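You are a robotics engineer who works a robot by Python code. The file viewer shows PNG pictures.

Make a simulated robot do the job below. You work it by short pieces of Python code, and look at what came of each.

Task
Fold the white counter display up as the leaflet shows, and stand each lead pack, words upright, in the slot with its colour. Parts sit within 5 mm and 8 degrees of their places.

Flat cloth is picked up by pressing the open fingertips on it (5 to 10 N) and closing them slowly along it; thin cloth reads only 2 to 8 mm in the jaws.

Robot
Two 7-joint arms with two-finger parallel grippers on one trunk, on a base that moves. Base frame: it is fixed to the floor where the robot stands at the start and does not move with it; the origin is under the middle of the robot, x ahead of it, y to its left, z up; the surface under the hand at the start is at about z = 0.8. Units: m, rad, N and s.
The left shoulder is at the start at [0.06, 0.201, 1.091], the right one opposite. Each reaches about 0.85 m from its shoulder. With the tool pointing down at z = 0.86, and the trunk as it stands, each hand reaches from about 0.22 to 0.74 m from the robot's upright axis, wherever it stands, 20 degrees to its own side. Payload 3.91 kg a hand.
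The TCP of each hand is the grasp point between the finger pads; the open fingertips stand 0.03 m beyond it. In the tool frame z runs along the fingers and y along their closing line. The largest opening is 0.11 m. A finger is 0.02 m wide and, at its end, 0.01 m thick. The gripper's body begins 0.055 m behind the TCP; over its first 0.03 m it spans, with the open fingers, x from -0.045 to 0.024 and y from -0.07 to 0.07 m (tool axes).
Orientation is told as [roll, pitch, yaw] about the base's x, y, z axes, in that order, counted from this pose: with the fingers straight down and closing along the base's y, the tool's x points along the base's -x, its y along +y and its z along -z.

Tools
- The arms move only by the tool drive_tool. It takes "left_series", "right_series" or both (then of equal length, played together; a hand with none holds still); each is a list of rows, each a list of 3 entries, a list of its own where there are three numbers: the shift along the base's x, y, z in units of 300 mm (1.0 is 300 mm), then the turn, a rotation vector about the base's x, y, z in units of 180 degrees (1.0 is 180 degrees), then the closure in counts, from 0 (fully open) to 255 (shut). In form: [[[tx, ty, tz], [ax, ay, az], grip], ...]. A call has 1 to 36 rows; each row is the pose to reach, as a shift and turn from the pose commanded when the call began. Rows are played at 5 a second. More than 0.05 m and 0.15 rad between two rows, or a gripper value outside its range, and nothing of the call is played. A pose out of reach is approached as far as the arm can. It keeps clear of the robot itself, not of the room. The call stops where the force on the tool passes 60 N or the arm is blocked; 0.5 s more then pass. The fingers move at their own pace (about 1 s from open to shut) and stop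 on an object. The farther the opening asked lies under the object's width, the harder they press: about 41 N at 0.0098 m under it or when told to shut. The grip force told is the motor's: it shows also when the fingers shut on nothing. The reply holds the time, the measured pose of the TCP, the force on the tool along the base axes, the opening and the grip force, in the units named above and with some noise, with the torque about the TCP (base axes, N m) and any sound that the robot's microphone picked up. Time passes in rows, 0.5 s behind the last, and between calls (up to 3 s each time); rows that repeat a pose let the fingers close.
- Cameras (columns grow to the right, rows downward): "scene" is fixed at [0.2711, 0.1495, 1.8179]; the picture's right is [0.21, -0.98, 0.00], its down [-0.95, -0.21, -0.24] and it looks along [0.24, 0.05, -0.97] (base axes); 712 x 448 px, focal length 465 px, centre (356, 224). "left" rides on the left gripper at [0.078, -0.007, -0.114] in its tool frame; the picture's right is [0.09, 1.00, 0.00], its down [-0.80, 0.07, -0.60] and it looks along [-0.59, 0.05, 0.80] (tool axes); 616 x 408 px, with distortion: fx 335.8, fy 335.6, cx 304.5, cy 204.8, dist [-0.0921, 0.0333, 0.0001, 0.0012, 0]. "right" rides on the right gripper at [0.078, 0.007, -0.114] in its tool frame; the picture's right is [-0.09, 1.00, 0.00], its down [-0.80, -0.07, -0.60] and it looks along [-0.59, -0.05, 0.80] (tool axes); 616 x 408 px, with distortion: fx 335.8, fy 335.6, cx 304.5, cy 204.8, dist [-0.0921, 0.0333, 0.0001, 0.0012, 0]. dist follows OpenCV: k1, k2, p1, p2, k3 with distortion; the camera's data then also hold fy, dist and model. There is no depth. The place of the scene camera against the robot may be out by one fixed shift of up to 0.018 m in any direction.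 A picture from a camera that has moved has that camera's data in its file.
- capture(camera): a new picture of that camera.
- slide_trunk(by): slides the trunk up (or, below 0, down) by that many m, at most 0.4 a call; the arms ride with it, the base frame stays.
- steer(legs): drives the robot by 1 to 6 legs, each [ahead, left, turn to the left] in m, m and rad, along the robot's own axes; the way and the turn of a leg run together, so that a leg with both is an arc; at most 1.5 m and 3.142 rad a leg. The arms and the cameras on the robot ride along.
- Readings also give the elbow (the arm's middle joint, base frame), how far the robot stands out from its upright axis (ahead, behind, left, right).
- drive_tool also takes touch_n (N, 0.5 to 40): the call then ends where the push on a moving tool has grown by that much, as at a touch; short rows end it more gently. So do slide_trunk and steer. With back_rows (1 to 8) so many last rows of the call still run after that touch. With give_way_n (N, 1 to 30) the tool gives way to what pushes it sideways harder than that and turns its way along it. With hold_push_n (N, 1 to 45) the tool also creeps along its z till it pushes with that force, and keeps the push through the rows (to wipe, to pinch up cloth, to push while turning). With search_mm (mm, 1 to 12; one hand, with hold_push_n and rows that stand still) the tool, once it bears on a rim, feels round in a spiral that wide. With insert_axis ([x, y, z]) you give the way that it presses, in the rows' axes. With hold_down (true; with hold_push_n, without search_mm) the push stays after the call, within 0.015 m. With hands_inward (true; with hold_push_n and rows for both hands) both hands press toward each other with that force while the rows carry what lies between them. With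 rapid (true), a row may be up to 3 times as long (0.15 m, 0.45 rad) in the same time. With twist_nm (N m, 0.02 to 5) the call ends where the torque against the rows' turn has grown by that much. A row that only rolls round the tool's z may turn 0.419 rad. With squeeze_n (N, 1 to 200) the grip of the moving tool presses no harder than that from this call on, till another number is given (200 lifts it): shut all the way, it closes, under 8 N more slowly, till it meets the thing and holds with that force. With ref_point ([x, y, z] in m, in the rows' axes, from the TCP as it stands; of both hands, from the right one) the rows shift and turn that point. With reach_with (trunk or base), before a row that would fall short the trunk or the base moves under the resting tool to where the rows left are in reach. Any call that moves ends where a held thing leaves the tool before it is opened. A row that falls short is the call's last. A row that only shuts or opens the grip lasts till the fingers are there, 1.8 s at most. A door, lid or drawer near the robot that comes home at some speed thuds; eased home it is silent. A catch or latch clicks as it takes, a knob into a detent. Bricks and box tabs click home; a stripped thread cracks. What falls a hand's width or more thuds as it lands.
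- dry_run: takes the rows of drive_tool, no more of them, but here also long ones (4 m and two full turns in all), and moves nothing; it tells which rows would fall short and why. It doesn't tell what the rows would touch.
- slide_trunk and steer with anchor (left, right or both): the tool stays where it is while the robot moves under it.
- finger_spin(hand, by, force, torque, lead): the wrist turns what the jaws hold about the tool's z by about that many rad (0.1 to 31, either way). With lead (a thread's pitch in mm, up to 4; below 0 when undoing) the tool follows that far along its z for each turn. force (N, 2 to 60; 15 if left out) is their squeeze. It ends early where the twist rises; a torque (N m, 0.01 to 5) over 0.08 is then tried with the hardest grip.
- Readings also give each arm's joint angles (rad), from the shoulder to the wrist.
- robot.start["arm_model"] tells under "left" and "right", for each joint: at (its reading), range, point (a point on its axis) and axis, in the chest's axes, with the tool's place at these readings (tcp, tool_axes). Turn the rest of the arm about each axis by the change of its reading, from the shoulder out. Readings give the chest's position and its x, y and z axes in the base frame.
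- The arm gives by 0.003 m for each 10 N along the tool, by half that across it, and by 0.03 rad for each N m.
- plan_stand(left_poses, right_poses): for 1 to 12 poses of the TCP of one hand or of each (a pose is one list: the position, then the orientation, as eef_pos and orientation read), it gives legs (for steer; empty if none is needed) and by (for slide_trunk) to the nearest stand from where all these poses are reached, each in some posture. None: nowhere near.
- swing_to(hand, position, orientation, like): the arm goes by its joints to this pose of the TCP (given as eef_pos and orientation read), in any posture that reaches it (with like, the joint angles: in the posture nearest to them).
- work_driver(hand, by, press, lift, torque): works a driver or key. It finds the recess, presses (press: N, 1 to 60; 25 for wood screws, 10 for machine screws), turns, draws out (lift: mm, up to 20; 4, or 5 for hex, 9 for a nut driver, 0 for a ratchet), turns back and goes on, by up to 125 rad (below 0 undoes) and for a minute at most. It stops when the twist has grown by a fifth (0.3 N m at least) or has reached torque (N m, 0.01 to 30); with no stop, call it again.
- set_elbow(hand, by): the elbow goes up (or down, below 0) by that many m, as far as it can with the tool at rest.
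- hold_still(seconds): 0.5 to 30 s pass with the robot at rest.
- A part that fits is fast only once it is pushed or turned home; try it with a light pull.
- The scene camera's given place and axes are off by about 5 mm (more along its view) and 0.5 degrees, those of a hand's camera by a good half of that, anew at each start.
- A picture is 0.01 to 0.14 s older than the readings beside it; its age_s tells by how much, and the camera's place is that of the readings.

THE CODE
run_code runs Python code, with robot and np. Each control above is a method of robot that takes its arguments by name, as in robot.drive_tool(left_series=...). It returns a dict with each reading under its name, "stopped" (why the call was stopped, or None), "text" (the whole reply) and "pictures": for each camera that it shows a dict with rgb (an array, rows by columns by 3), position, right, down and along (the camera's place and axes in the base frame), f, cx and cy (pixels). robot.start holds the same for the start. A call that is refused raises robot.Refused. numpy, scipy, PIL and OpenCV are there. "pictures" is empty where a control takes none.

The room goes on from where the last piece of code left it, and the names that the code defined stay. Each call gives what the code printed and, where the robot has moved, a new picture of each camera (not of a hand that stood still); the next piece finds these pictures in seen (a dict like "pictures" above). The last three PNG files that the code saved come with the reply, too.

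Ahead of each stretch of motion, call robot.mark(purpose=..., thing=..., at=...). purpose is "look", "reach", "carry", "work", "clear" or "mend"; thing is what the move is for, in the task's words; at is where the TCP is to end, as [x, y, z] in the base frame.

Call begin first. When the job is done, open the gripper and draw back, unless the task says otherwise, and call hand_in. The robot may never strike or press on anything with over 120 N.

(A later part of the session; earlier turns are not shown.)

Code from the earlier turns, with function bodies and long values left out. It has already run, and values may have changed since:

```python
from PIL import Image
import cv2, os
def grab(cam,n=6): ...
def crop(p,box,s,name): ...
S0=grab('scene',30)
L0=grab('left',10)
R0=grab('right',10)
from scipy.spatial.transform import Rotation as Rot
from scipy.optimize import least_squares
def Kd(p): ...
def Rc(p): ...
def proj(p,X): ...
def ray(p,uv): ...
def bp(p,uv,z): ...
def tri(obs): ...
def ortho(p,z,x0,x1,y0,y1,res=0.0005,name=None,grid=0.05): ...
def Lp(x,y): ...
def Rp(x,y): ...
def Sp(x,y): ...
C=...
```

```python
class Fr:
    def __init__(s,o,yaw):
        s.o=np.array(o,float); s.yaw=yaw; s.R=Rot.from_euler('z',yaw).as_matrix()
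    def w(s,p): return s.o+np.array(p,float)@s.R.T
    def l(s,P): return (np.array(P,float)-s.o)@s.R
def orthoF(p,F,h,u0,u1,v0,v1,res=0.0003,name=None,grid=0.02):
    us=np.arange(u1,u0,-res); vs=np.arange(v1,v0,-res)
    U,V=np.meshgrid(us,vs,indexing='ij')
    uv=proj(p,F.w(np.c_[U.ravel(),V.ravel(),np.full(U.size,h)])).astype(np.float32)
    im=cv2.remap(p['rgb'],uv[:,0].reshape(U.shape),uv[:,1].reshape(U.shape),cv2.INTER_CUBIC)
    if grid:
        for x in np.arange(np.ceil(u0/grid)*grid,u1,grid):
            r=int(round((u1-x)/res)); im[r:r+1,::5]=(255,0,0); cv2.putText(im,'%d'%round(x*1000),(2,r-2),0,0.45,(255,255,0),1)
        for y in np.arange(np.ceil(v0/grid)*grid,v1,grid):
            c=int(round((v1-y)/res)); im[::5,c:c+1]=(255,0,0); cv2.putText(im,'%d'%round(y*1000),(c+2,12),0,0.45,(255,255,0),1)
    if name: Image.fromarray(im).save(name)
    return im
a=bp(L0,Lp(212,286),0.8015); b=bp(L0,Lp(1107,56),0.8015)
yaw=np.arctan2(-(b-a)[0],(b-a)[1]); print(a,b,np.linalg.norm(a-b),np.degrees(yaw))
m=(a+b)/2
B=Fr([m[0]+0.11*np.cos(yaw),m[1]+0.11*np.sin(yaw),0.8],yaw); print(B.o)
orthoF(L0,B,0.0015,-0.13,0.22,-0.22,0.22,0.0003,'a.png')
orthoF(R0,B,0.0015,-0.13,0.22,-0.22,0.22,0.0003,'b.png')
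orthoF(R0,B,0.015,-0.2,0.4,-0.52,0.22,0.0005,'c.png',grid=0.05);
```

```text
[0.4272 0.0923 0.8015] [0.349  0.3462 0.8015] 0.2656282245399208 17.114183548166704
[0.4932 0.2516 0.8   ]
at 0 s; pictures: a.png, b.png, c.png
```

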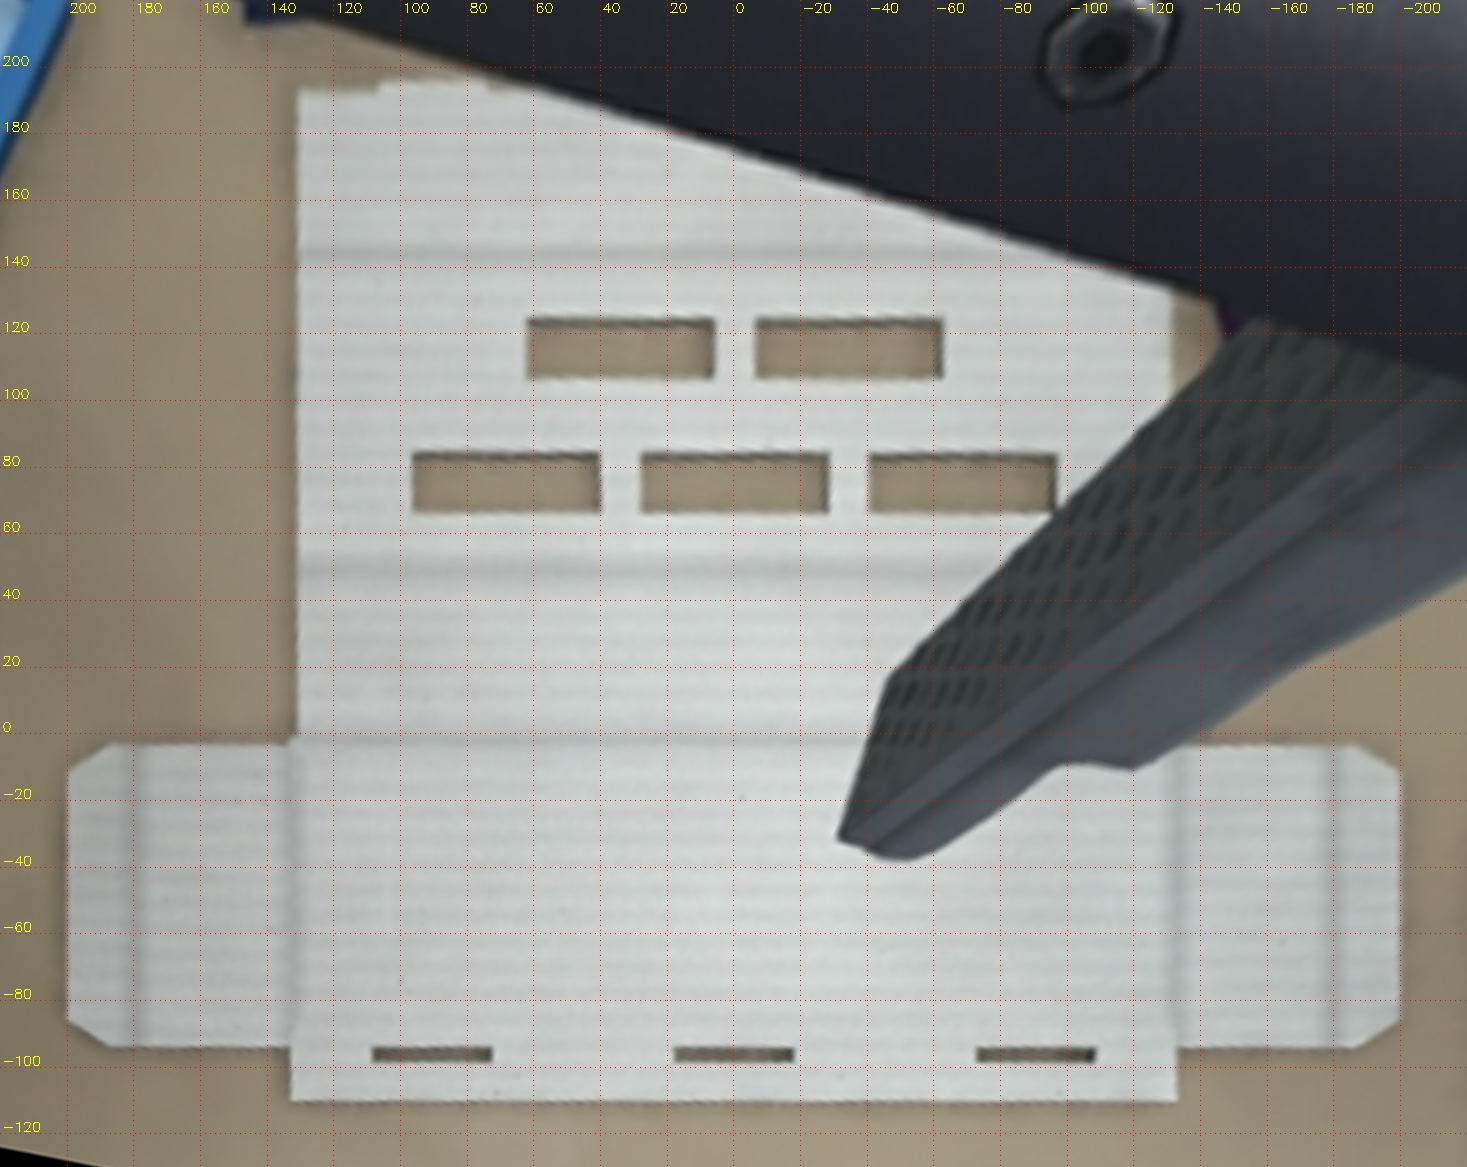

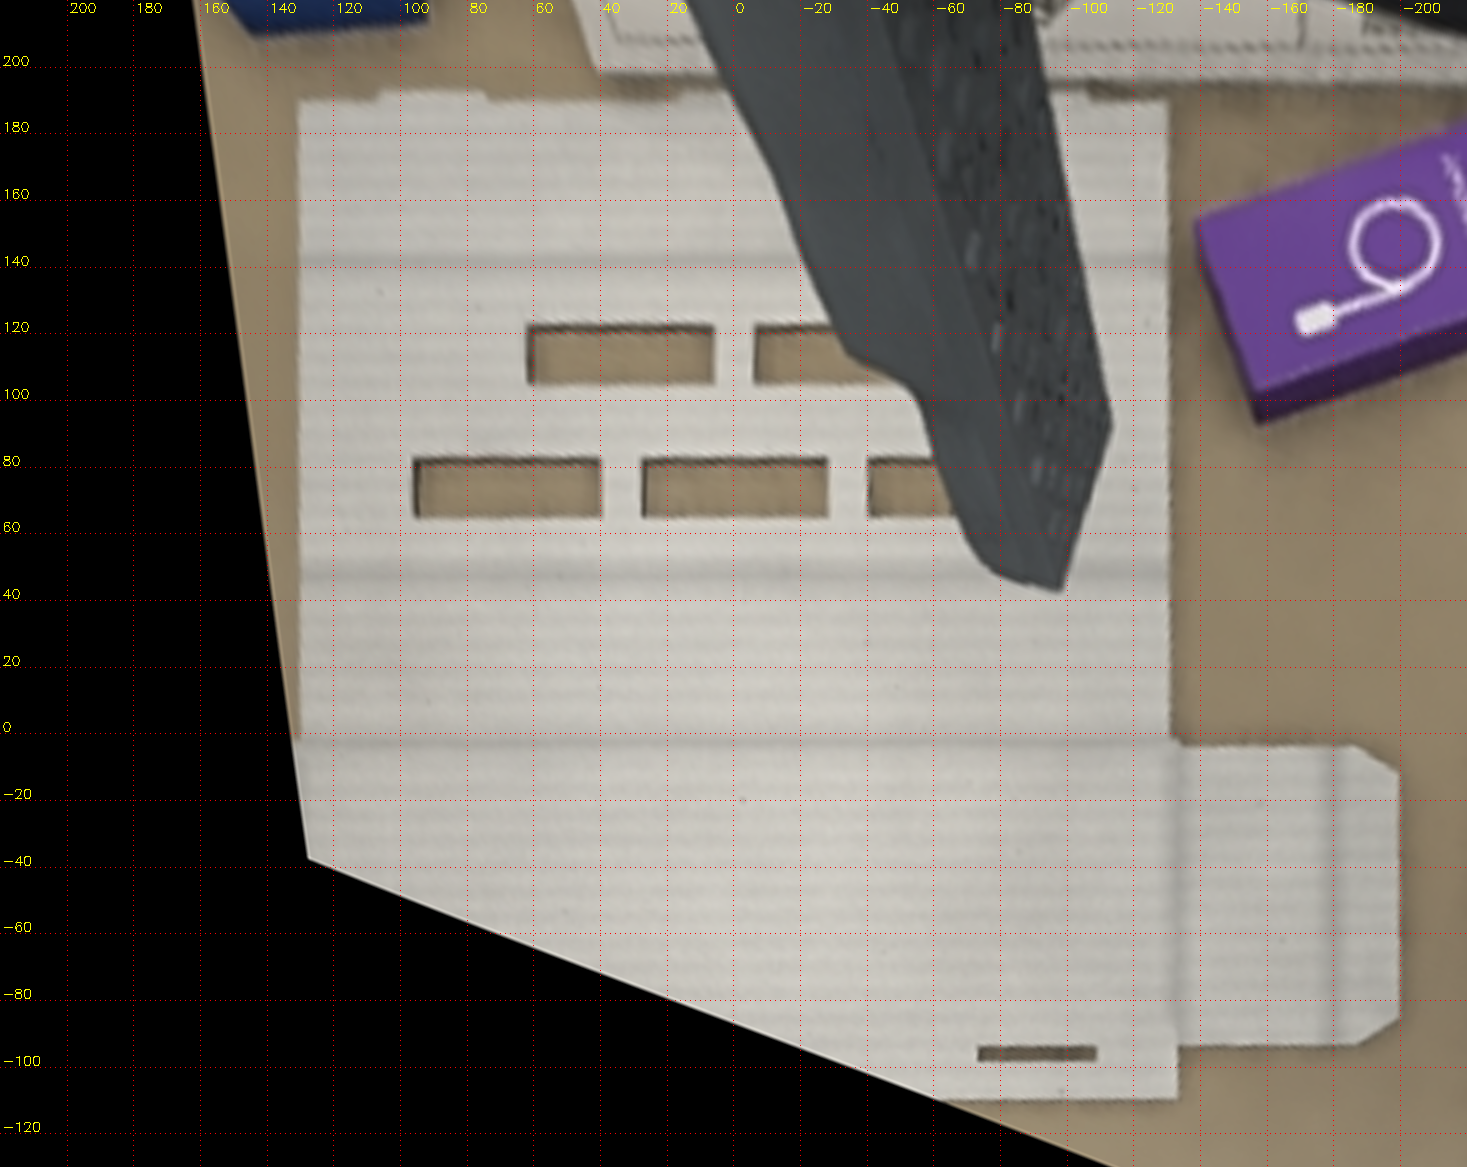

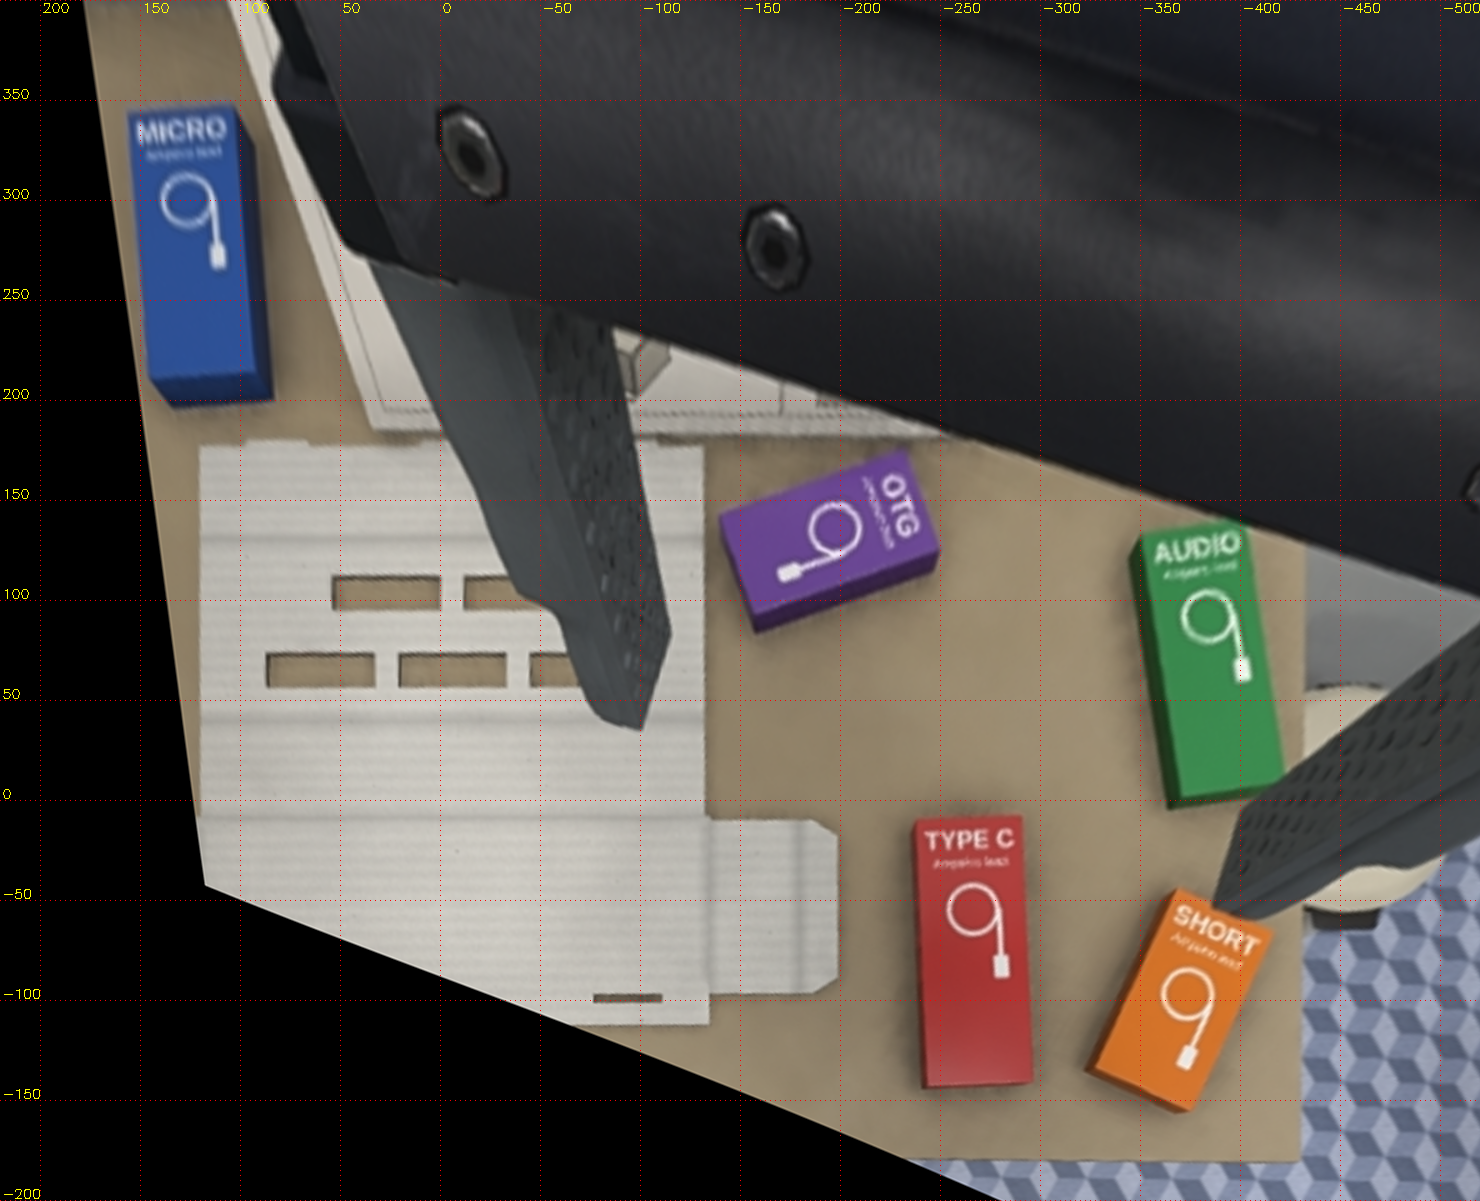

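```python
R_HOME=np.diag([-1.,1.,-1.])
def Rtool(o): return Rot.from_euler('xyz',o).as_matrix()@R_HOME
def ori(R): return Rot.from_matrix(R@R_HOME).as_euler('xyz')
st=robot.start
def toolortho(p,r,h,name,x=0.01):
    R=Rtool(r[h+'_orientation']); t=np.array(r[h+'_eef_pos']); res=0.00012
    zs=np.arange(0.04,-0.07,-res); ys=np.arange(-0.09,0.09,res)
    Z,Y=np.meshgrid(zs,ys,indexing='ij')
    uv=proj(p,t+np.c_[np.full(Z.size,x),Y.ravel(),Z.ravel()]@R.T).astype(np.float32)
    im=cv2.remap(p['rgb'],uv[:,0].reshape(Z.shape),uv[:,1].reshape(Z.shape),cv2.INTER_CUBIC)
    im=(255*(im/255.)**0.6).astype(np.uint8)
    for z in np.arange(-0.06,0.04,0.01):
        rr=int(round((0.04-z)/res)); im[rr:rr+1,::5]=(255,0,0); cv2.putText(im,'%d'%round(z*1000),(2,rr-2),0,0.45,(255,255,0),1)
    for y in np.arange(-0.085,0.09,0.01):
        c=int(round((y+0.09)/res)); im[::5,c:c+1]=(255,0,0); cv2.putText(im,'%d'%round(y*1000),(c+2,12),0,0.45,(255,255,0),1)
    Image.fromarray(im).save(name)
toolortho(L0,st,'left','a.png')
print(robot.capture(camera='left').keys())
for h,p in (('left',L0),('right',R0)):
    R=Rtool(st[h+'_orientation']); print(R.T@(p['position']-st[h+'_eef_pos']),Rc(p)@R)
# leaflet
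Sc=dict(S0); Sc['position']=S0['position']-np.array([0.0025,0.010,0])
bl=bp(Sc,(305.3,147.5),0.8); br=bp(Sc,(485.5,134),0.8); print(B.l(bl),B.l(br))
for z in (0.95,1.0,1.05,1.1):
    print(z,B.l(bp(Sc,(286.5,16),z)),B.l(bp(Sc,(511.3,1),z)))
for uv in ((238,143),(131,109),(99,174),(215,195),(86,260),(153,254),(86,298),(85,331),(215,322),(215,447),(510,296),(350,349),(440,372),(318,385),(462,395)):
    print(uv,B.l(bp(Sc,uv,0.8)),bp(Sc,uv,0.8),bp(Sc,uv,0.25))
```

```text
dict_keys(['stopped', 'text', 'taken', 'pictures'])
[ 0.0766 -0.0071 -0.1144] [[ 0.0889  0.996   0.0011]
 [-0.8001  0.072  -0.5956]
 [-0.5933  0.0521  0.8033]]
[ 0.077   0.0072 -0.1137] [[-0.0881  0.9961 -0.003 ]
 [-0.7999 -0.0724 -0.5958]
 [-0.5936 -0.0501  0.8032]]
[0.2001 0.0418 0.    ] [ 0.1993 -0.386   0.    ]
0.95 [0.4432 0.0531 0.15  ] [ 0.4409 -0.4385  0.15  ]
1.0 [0.4034 0.0476 0.2   ] [ 0.4012 -0.4156  0.2   ]
1.05 [0.3636 0.0422 0.25  ] [ 0.3615 -0.3927  0.25  ]
1.1 [0.3238 0.0368 0.3   ] [ 0.3219 -0.3698  0.3   ]
(238, 143) [0.2246 0.1994 0.    ] [0.6492 0.5083 0.8   ] [0.8548 0.7075 0.25  ]
(131, 109) [0.334  0.4541 0.    ] [0.6788 0.7839 0.8   ] [0.9005 1.132  0.25  ]
(99, 174) [0.1735 0.5223 0.    ] [0.5053 0.8019 0.8   ] [0.6333 1.1598 0.25  ]
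(215, 195) [0.1002 0.2547 0.    ] [0.5141 0.5245 0.8   ] [0.6468 0.7325 0.25  ]
(86, 260) [-0.0273  0.5407  0.    ] [0.308  0.7603 0.8   ] [0.3293 1.0958 0.25  ]
(153, 254) [-0.026   0.3932  0.    ] [0.3527 0.6197 0.8   ] [0.3982 0.8792 0.25  ]
(86, 298) [-0.1114  0.5359  0.    ] [0.2291 0.731  0.8   ] [0.2077 1.0506 0.25  ]
(85, 331) [-0.1816  0.534   0.    ] [0.1625 0.7085 0.8   ] [0.1052 1.0159 0.25  ]
(215, 322) [-0.1856  0.2572  0.    ] [0.2402 0.4428 0.8   ] [0.2248 0.6068 0.25  ]
(215, 447) [-0.433   0.2595  0.    ] [0.0031 0.3722 0.8   ] [-0.1404  0.4979  0.25  ]
(510, 296) [-0.1828 -0.3821  0.    ] [ 0.431  -0.1674  0.8   ] [ 0.5187 -0.3333  0.25  ]
(350, 349) [-0.2651 -0.0268  0.    ] [0.2477 0.1479 0.8   ] [0.2365 0.1525 0.25  ]
(440, 372) [-0.3269 -0.2107  0.    ] [ 0.2428 -0.046   0.8   ] [ 0.2289 -0.1462  0.25  ]
(318, 385) [-0.3317  0.0451  0.    ] [0.163  0.1971 0.8   ] [0.1059 0.2283 0.25  ]
(462, 395) [-0.3757 -0.2503  0.    ] [ 0.2078 -0.0982  0.8   ] [ 0.175  -0.2266  0.25  ]
at 0 s; pictures: a.png
```

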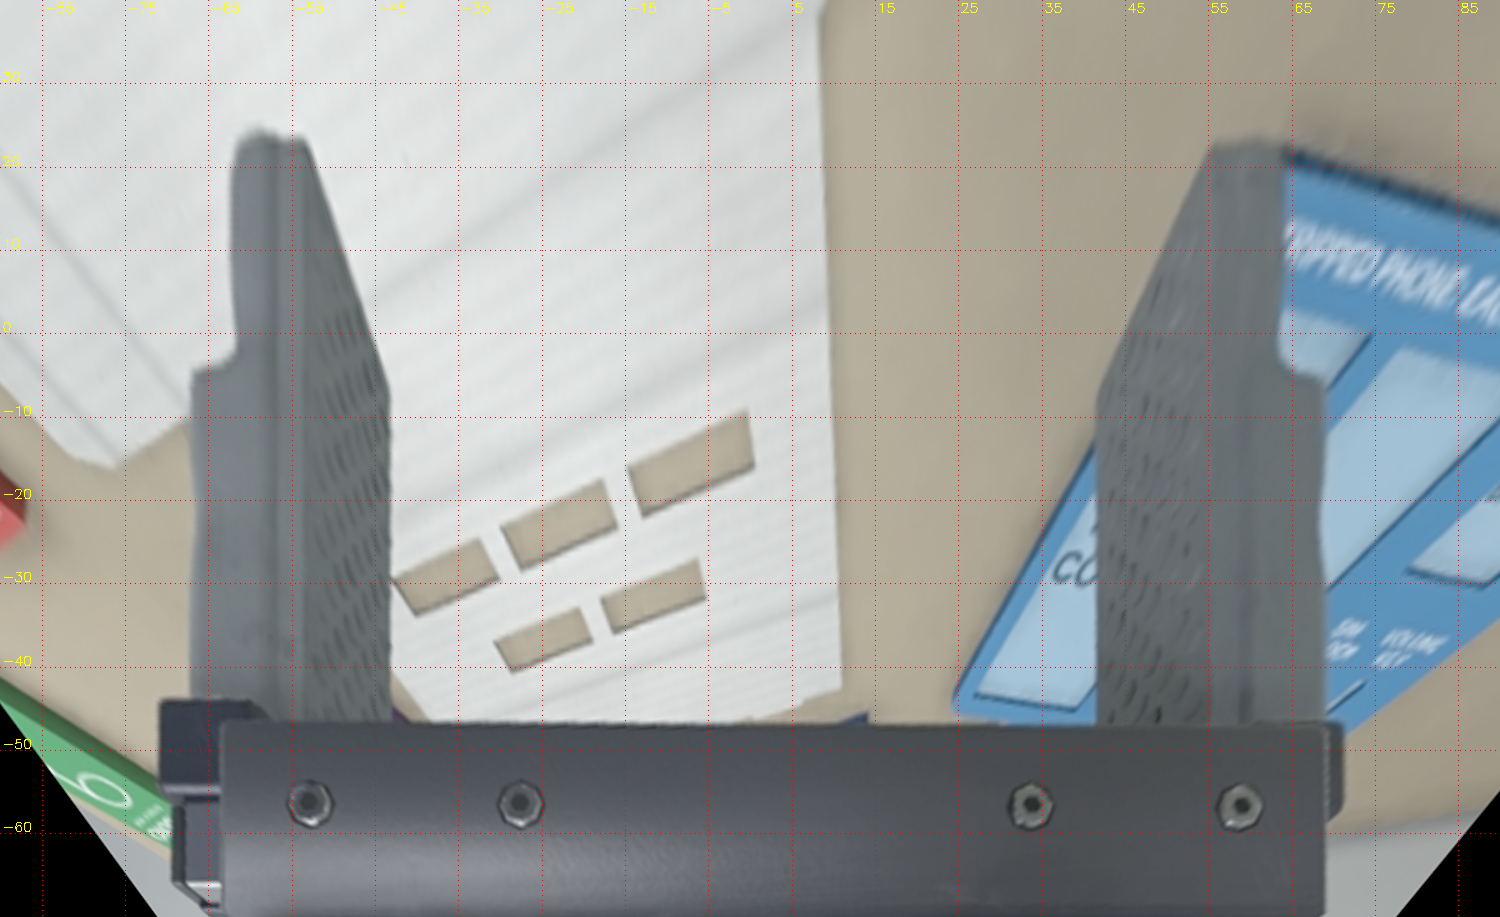

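```python
for i in range(3):
    p=robot.capture(camera='left')['pictures']['left']; print(p['position'],p['along'])
AM=st['arm_model']
LAST=dict(st)
def chest(r=None):
    r=r or LAST
    return np.array(r['chest position']),np.array(r['chest axes']).T
def fk(h,q,ch=None):
    m=AM[h]; c,Cx=ch or chest()
    R=np.eye(3); t=np.zeros(3); pts=[]
    for i in range(7):
        a=np.array(m['axis'][i]); a/=np.linalg.norm(a); p=np.array(m['point'][i])
        pts.append(c+Cx@(R@p+t))
        Ri=Rot.from_rotvec(a*(q[i]-m['at'][i])).as_matrix()
        t=R@(p-Ri@p)+t; R=R@Ri
    return c+Cx@(R@np.array(m['tcp'])+t),Cx@R@np.array(m['tool_axes']).T,np.array(pts)
def ik(h,P,R,q0,ch=None,w=0.01):
    rg=np.array(AM[h]['range']); q0=np.clip(q0,rg[:,0]+.021,rg[:,1]-.021)
    def f(q):
        p,r,_=fk(h,q,ch)
        return np.r_[(p-P)*5,Rot.from_matrix(r@R.T).as_rotvec(),w*(q-q0),0.004*((q-rg.mean(1))/(rg[:,1]-rg[:,0])*2)**3]
    s=least_squares(f,q0,bounds=(rg[:,0]+.02,rg[:,1]-.02))
    return s.x,np.linalg.norm(s.fun[:6])
CMD={h:(np.array(st[h+'_eef_pos']),Rtool(st[h+'_orientation'])) for h in ('left','right')}
GR={'left':0.11,'right':0.11}
def cnt(o): return float(np.clip(255*(1-o/0.11),0,255))
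def mkrows(h,poses):
    p0,R0_=CMD[h]
    return [[list(map(float,(p-p0)/0.3)),list(map(float,Rot.from_matrix(R@R0_.T).as_rotvec()/np.pi)),cnt(g)] for p,R,g in poses]
def axes(z,x):
    z=np.array(z,float); z/=np.linalg.norm(z); x=np.array(x,float); x=x-z*(x@z); x/=np.linalg.norm(x)
    return np.c_[x,np.cross(z,x),z]
d2r=np.radians
TIP=0.028
A0=np.array([-0.002,0,0.0005]); LB,LD,LF=0.051,0.094,0.0485
ev=np.array([0,1.,0])
def dn(th): th=d2r(th); return np.array([np.cos(th),0,np.sin(th)]),np.array([-np.sin(th),0,np.cos(th)])
def chain(a,b,c):
    pB=A0+LB*dn(a)[0]; pC=pB+LD*dn(a+b)[0]; pT=pC+LF*dn(a+b+c)[0]; return pB,pC,pT
def pinch_pose(a,b,v=0.017,side=1):
    pB,_,_=chain(a,b,0); d,n=dn(a+b)
    return B.w(pB+d*0.0458+ev*v+n*(TIP-0.001)),B.R@axes(-n,side*ev)
def side_pose(a,b,c,al):
    _,pC,_=chain(a,b,c); d,n=dn(a+b+c); al=d2r(al)
    z=-ev*np.cos(al)+d*np.sin(al)
    g=pC+d*0.024+ev*0.119
    return B.w(g-z*(TIP-0.011)),B.R@axes(z,-d)
for side in (1,-1):
    print('side',side)
    q=np.array(st['left_joint angles'])
    seq=[pinch_pose(0,0,side=side),pinch_pose(40,0,side=side),pinch_pose(80,0,side=side)]+[side_pose(*s) for s in ((65,0,0,0),(100,10,10,0),(100,40,30,10),(95,60,60,20),(90,80,85,20),(90,85,115,20))]
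    pp=CMD['left']
    for P_,R_ in seq:
        for s in (0.33,0.66,1):
            Ri=Rot.from_rotvec(s*Rot.from_matrix(R_@pp[1].T).as_rotvec()).as_matrix()@pp[1]
            q,e=ik('left',pp[0]+s*(P_-pp[0]),Ri,q)
        pp=(P_,R_)
        print(q.round(2),round(e,4),fk('left',q)[2][3])
    print(robot.dry_run(left_series=mkrows('left',[(p,R,0.03) for p,R in seq]))['text'])
```

```text
[0.2905 0.3397 1.1792] [ 0.5918  0.0509 -0.8045]
[0.2905 0.3397 1.1792] [ 0.5918  0.0509 -0.8045]
[0.2905 0.3397 1.1792] [ 0.5918  0.0509 -0.8045]
side 1
[ 0.3   1.03  0.17  1.23 -0.64  0.91 -1.09] 0.0001 [0.3368 0.3413 1.2241]
[-0.51  0.99 -0.9   1.97 -0.43 -0.33 -0.75] 0.0003 [0.3071 0.1339 1.3114]
[-0.67  1.53 -0.89  2.28  0.49 -1.38 -0.86] 0.0001 [0.3252 0.0094 1.1758]
[ 0.63  1.14 -0.42  0.94 -1.79 -1.99  1.2 ] 0.0006 [0.3082 0.4193 1.1603]
[ 0.76  0.87 -0.27  1.5  -2.12 -1.85 -0.1 ] 0.0001 [0.2472 0.4433 1.2333]
[ 0.93  0.97 -0.06  1.48 -2.41 -1.8  -1.02] 0.0 [0.2257 0.4769 1.1931]
[ 0.95  0.96  0.04  1.46 -2.62 -1.62 -1.72] 0.0 [0.2203 0.4792 1.1957]
[ 1.06  0.93  0.13  1.57 -2.59 -1.34 -2.41] 0.0 [0.1923 0.4923 1.1989]
[ 1.28  0.96  0.37  1.65 -2.59 -1.13 -2.98] 0.0001 [0.1389 0.5165 1.182 ]
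left hand would fall short: row 7, 8, 9 (row 7: joint 6, 7 at its end (1 is at the shoulder); short by 0.007 m and 1.134 rad; another posture of the arm reaches the last pose; with reach_with the robot looks for a place from which the rows are in reach)
side -1
[-0.    1.06 -0.39  1.23 -0.01  0.82  1.7 ] 0.0001 [0.3548 0.2567 1.2461]
[-0.35  0.87 -0.66  1.97  0.06 -0.3   1.75] 0.0001 [0.3018 0.1932 1.3267]
[-0.36  1.25 -0.59  2.28  0.37 -1.57  1.87] 0.0001 [0.36   0.1306 1.2295]
[ 0.63  1.14 -0.42  0.94 -1.79 -1.99  1.2 ] 0.0003 [0.3081 0.4193 1.1602]
[ 0.76  0.87 -0.27  1.5  -2.12 -1.85 -0.1 ] 0.0001 [0.2471 0.4434 1.2333]
[ 0.93  0.97 -0.06  1.48 -2.41 -1.8  -1.02] 0.0 [0.2257 0.477  1.193 ]
[ 0.95  0.96  0.04  1.46 -2.62 -1.62 -1.72] 0.0 [0.2202 0.4792 1.1957]
[ 1.06  0.93  0.13  1.57 -2.59 -1.34 -2.41] 0.0 [0.1922 0.4924 1.1989]
[ 1.28  0.96  0.37  1.65 -2.59 -1.13 -2.98] 0.0001 [0.1389 0.5165 1.182 ]
left hand would fall short: row 7, 8, 9 (row 7: joint 6, 7 at its end (1 is at the shoulder); short by 0.007 m and 1.134 rad; another posture of the arm reaches the last pose; with reach_with the robot looks for a place from which the rows are in reach)
at 0 s; pictures: scene
```

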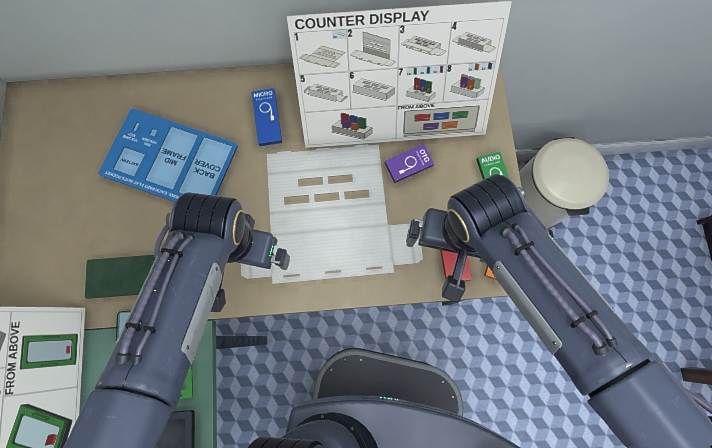

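```python
def slerp(Ra,Rb,s): return Rot.from_rotvec(s*Rot.from_matrix(Rb@Ra.T).as_rotvec()).as_matrix()@Ra
def side_pose(a,b,c,al,cam=-1,back=0.0):
    _,pC,_=chain(a,b,c); d,n=dn(a+b+c); al=d2r(al)
    z=-ev*np.cos(al)+d*np.sin(al)
    g=pC+d*0.024+ev*0.119
    return B.w(g-z*(TIP-0.011+back)),B.R@axes(z,cam*d)
def dry(h,seq):
    r=robot.dry_run(**{h+'_series':mkrows(h,[(s[0],s[1],0.03) for s in seq])}); return r
for side in (1,-1):
  for th in (60,80):
    for cam in (-1,1):
        al=20 if cam<0 else 33
        seq=[pinch_pose(a,0,side=side) for a in np.linspace(0,th,6)]
        seq+=[side_pose(65,0,0,0,cam,0.05)]+[side_pose(*s,cam) for s in ((65,0,0,0),(100,10,10,0),(100,40,30,10),(95,60,60,al),(90,80,85,al),(90,85,100,al),(90,85,115,al))]
        try:
            r=dry('left',seq); print(side,th,cam,r['text'])
        except robot.Refused as e: print(side,th,cam,e)
print(r)
def hold_pose(u=-0.05,v=-0.116,h=0.0015,be=55):
    be=d2r(be); z=np.array([0,np.sin(be),-np.cos(be)]); x=np.array([0,np.cos(be),np.sin(be)])
    return B.w(np.array([u,v,h])+0.01*x-z*TIP),B.R@axes(z,x)
print(dry('right',[hold_pose()])['text'],ik('right',*hold_pose(),np.array(st['right_joint angles'])))
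```

```text
1 60 -1 every row is in reach
1 60 1 left hand would fall short: row 7 (row 7: joint 6 at its end (1 is at the shoulder); short by 0.056 m and 1.257 rad; another posture of the arm reaches the last pose; with reach_with the robot looks for a place from which the rows are in reach)
1 80 -1 left hand would fall short: row 11, 12, 13 (row 11: joint 6, 7 at its end (1 is at the shoulder); short by 0.006 m and 1.134 rad; another posture of the arm reaches the last pose; with reach_with the robot looks for a place from which the rows are in reach)
1 80 1 left hand would fall short: row 7, 11, 12, 13, 14 (row 7: joint 5, 6 at its end (1 is at the shoulder); short by 0.045 m and 1.012 rad; another posture of the arm reaches the last pose; with reach_with the robot looks for a place from which the rows are in reach)
-1 60 -1 left hand would fall short: row 11, 12, 13 (row 11: joint 6, 7 at its end (1 is at the shoulder); short by 0.007 m and 1.134 rad; another posture of the arm reaches the last pose; with reach_with the robot looks for a place from which the rows are in reach)
-1 60 1 every row is in reach
-1 80 -1 left hand would fall short: row 11, 12, 13 (row 11: joint 6, 7 at its end (1 is at the shoulder); short by 0.007 m and 1.134 rad; another posture of the arm reaches the last pose; with reach_with the robot looks for a place from which the rows are in reach)
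-1 80 1 left hand would fall short: row 7, 8, 9 (row 7: joint 7 at its end (1 is at the shoulder); short by 0.104 m and 1.431 rad; another posture of the arm reaches the last pose; with reach_with the robot looks for a place from which the rows are in reach)
{'stopped': None, 'text': 'left hand would fall short: row 7, 8, 9 (row 7: joint 7 at its end (1 is at the shoulder); short by 0.104 m and 1.431 rad; another posture of the arm reaches the last pose; with reach_with the robot looks for a place from which the rows are in reach)', 'left hand would fall short': 'row 7, 8, 9 (row 7: joint 7 at its end (1 is at the shoulder); short by 0.104 m and 1.431 rad; another posture of the arm reaches the last pose; with reach_with the robot looks for a place from which the rows are in reach)', 'pictures': {}}
every row is in reach (array([-0.0942,  1.3371,  0.1556,  1.2927,  0.6446,  0.8149,  0.9466]), np.float64(0.00013002600287686158))
at 0 s; pictures: scene
```

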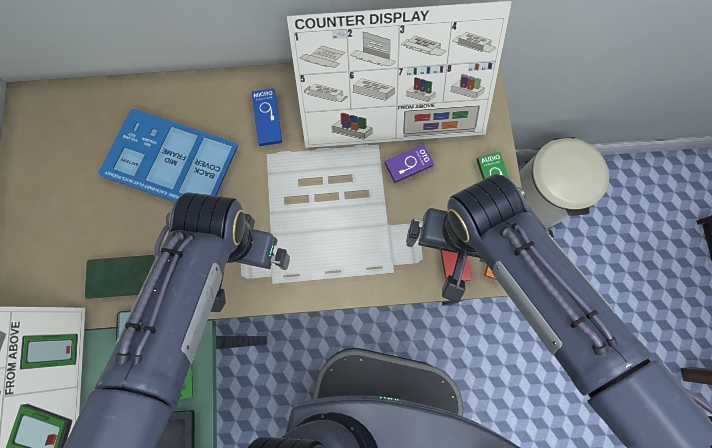

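```python
from scipy.interpolate import PchipInterpolator
LOG=[]
def meas(h,r=None):
    r=r or LAST; return np.array(r[h+'_eef_pos']),Rtool(r[h+'_orientation'])
def dense(h,wps,rad=0.03):
    W=[(CMD[h][0],CMD[h][1],GR[h])]+list(wps); Ps=[];Qs=[];Gs=[]
    for a,b in zip(W[:-1],W[1:]):
        L=max(np.linalg.norm(b[0]-a[0]),Rot.from_matrix(b[1]@a[1].T).magnitude()*0.3,0.002); n=int(np.ceil(L/0.001))
        s=np.arange(n)/n
        Ps+=list(a[0]+s[:,None]*(b[0]-a[0])); Gs+=list(a[2]+s*(b[2]-a[2]))
        Qs+=list((Rot.from_rotvec(s[:,None]*Rot.from_matrix(b[1]@a[1].T).as_rotvec())*Rot.from_matrix(a[1])).as_quat())
    Ps.append(W[-1][0]);Gs.append(W[-1][2]);Qs.append(Rot.from_matrix(W[-1][1]).as_quat())
    for i in range(1,len(Qs)):
        if Qs[i]@Qs[i-1]<0: Qs[i]=-Qs[i]
    X=np.c_[np.array(Ps),np.array(Qs),np.array(Gs)]; N=len(X); k=int(rad/0.001); Y=X.copy()
    for i in range(N):
        w=min(k,i,N-1-i); Y[i]=X[i-w:i+w+1].mean(0)
    return Y
def path(h,wps,step=0.04,n=None,rad=0.03):
    Y=dense(h,wps,rad); N=len(Y); L=(N-1)*0.001
    def prof(n):
        v=np.array([min(1,(i+1)/2.5,(n-i)/3.) for i in range(n)]); return v/v.sum()
    if n is None:
        n=1
        while prof(n).max()*L>step: n+=1
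    out=[]
    for s in np.cumsum(prof(n)):
        x=min(s,1)*(N-1); i=min(int(x),N-2); y=Y[i]+(x-i)*(Y[i+1]-Y[i])
        out.append((y[:3],Rot.from_quat(y[3:7]).as_matrix(),y[7]))
    return out
def show(r,hs=('left','right')):
    print('t',r.get('time_s'),'stopped:',r['stopped'],{k:v for k,v in r.items() if k not in st and k!='pictures'})
    for h in hs:
        p,R=meas(h,r)
        print(' ',h,'tcpB',(B.l(p)*1000).round(1),'err',((p-CMD[h][0])@B.R*1000).round(1),'rot',(Rot.from_matrix(R@CMD[h][1].T).as_rotvec()@B.R).round(3),'F',(np.array(r[h+'_contact_force'])@B.R).round(1),'T',(np.array(r[h+'_torque'])@B.R).round(3),'open',r[h+'_opening'],'g',r[h+'_grasp_force'],'q',np.round(r[h+'_joint angles'],2))
def drive(left=None,right=None,quiet=False,**kw):
    global LAST
    S={h:s for h,s in (('left',left),('right',right)) if s}
    n=max(len(s) for s in S.values())
    S={h:list(s)+[s[-1]]*(n-len(s)) for h,s in S.items()}
    for i in range(0,n,36):
        r=robot.drive_tool(**{h+'_series':mkrows(h,s[i:i+36]) for h,s in S.items()},**kw)
        LAST=r; LOG.append(r)
        for h,s in S.items():
            e=s[i:i+36][-1]; GR[h]=e[2]
            CMD[h]=meas(h,r) if (r['stopped'] or 'hold_push_n' in kw or 'give_way_n' in kw) else (np.array(e[0]),e[1])
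        if r['stopped']: break
    if not quiet: show(r)
    return r
def up(p,dz,g): return (p[0]+np.array([0,0,dz]),p[1],g)
def sh(p,d,g): return (p[0]+B.R@np.array(d,float),p[1],g)
pl=pinch_pose(0,0); pr=hold_pose()
wl=[up(pl,0.07,0.030),up(pl,0.018,0.030)]; wr=[up(pr,0.07,0.0),up(pr,0.018,0.0)]
n=max(len(path('left',wl)),len(path('right',wr)))
sl,sr=path('left',wl,n=n),path('right',wr,n=n)
print(n,robot.dry_run(left_series=mkrows('left',sl),right_series=mkrows('right',sr))['text'])
robot.mark(purpose='reach',thing='counter display: deck (left hand) and floor panel (right hand)',at=list(map(float,wl[-1][0])))
r=drive(sl,sr); print(r['text'])
```

```text
15 every row is in reach
t 4.0 stopped: None {"left joints allow a turn about the tool's z of": [2.094, -4.887], "right joints allow a turn about the tool's z of": [2.269, -4.887]}
  left tcpB [93.2 16.4 47.7] err [-1.6 -0.6  2.2] rot [-0.002  0.001  0.005] F [ 1.3 -0.3 -0.3] T [0.031 0.032 0.03 ] open 0.03 g 0.2 q [ 0.27  0.98  0.14  1.27 -0.59  0.92 -1.1 ]
  right tcpB [ -48.4 -131.9   46.2] err [1.6 1.3 2.4] rot [-0.002 -0.001 -0.002] F [0.1 0.4 0.4] T [ 0.007 -0.012 -0.01 ] open 0.0 g 31.9 q [-0.15  1.28  0.09  1.33  0.73  0.84  0.92]
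time_s: 4.0
left_eef_pos: [0.5775, 0.2947, 0.8477]
left_orientation: [-0.001, -0.002, -1.267]
left_contact_force: [1.3, 0.1, -0.3]
left_torque: [0.02, 0.04, 0.03]
left_opening: 0.03
left_grasp_force: 0.2
left_joint angles: [0.274, 0.976, 0.143, 1.269, -0.59, 0.916, -1.098]
left_elbow: [0.3282, 0.3425, 1.2421]
right_eef_pos: [0.4858, 0.1113, 0.8462]
right_orientation: [0.002, 0.958, -1.272]
right_contact_force: [0.0, 0.4, 0.4]
right_torque: [0.01, -0.01, -0.01]
right_opening: 0.0
right_grasp_force: 31.9
right_joint angles: [-0.148, 1.279, 0.094, 1.33, 0.726, 0.84, 0.925]
right_elbow: [0.3803, -0.1882, 1.197]
left joints allow a turn about the tool's z of: [2.094, -4.887]
right joints allow a turn about the tool's z of: [2.269, -4.887]
trunk travel left (down, up): [-0.535, 0.055]
robot x, y, heading: [-0.003, 0.0003, -0.003]
stands out: [0.637, 0.287, 0.409, 0.287]
chest position: [0.0029, 0.0004, 1.0901]
chest axes: [[1.0, 0.0, -0.0027], [0.0, 1.0, -0.0007], [0.0027, 0.0007, 1.0]]
at 4 s; pictures: scene, right, left
```

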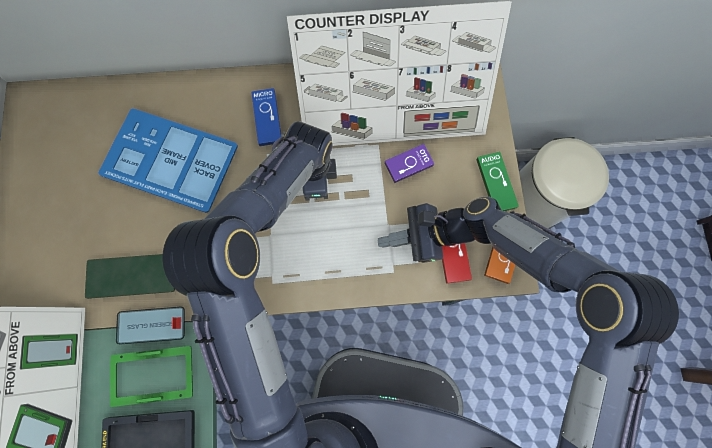

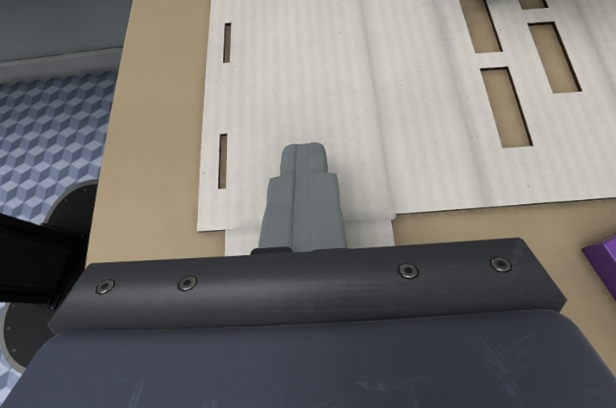

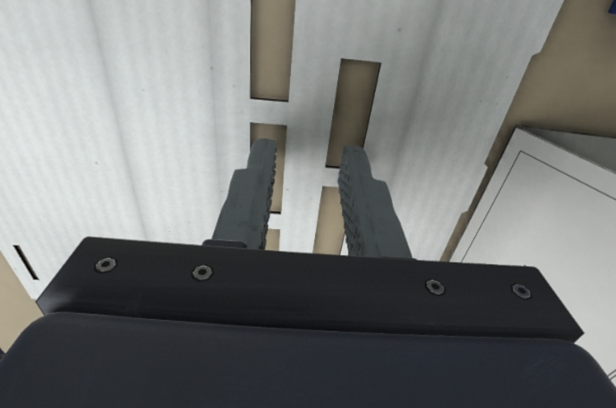

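```python
from scipy.ndimage import map_coordinates
L1=grab('left',8); R1=grab('right',8); S1=grab('scene',8); r1=LAST
for h,p in (('left',L1),('right',R1)):
    R=Rtool(r1[h+'_orientation']); print(R.T@(p['position']-r1[h+'_eef_pos']),(Rc(p)@R).ravel())
orthoF(L1,B,0.0015,-0.02,0.21,-0.14,0.1,0.00018,'a.png',grid=0.01)
orthoF(R1,B,0.0015,-0.12,0.14,-0.15,0.0,0.00018,'b.png',grid=0.01)
def cropg(p,box,s,name,gam=0.7,pts=None,step=10):
    im=cv2.resize(p['rgb'][box[1]:box[3],box[0]:box[2]],None,fx=s,fy=s,interpolation=cv2.INTER_CUBIC)
    im=np.ascontiguousarray((255*(im/255.)**gam).astype(np.uint8))
    for x in range(-(-box[0]//step)*step,box[2],step):
        c=int((x-box[0]+.5)*s); im[::8,c]=(255,0,0); cv2.putText(im,str(x),(c+2,12),0,0.42,(255,255,0),1)
    for y in range(-(-box[1]//step)*step,box[3],step):
        c=int((y-box[1]+.5)*s); im[c,::8]=(255,0,0); cv2.putText(im,str(y),(2,c-2),0,0.42,(255,255,0),1)
    if pts is not None:
        for x,y in pts: cv2.circle(im,(int((x-box[0]+.5)*s),int((y-box[1]+.5)*s)),2,(0,255,0),-1)
    Image.fromarray(im).save(name)
cropg(L1,(215,90,415,260),7,'c.png')
```

```text
[ 0.0798 -0.0068 -0.112 ] [ 0.0875  0.9962  0.0014 -0.8003  0.0711 -0.5953 -0.5931  0.051   0.8034]
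[ 0.0773  0.0063 -0.1133] [-0.0896  0.9959  0.0007 -0.8    -0.0716 -0.5957 -0.5933 -0.0538  0.8032]
at 4 s; pictures: a.png, b.png, c.png
```

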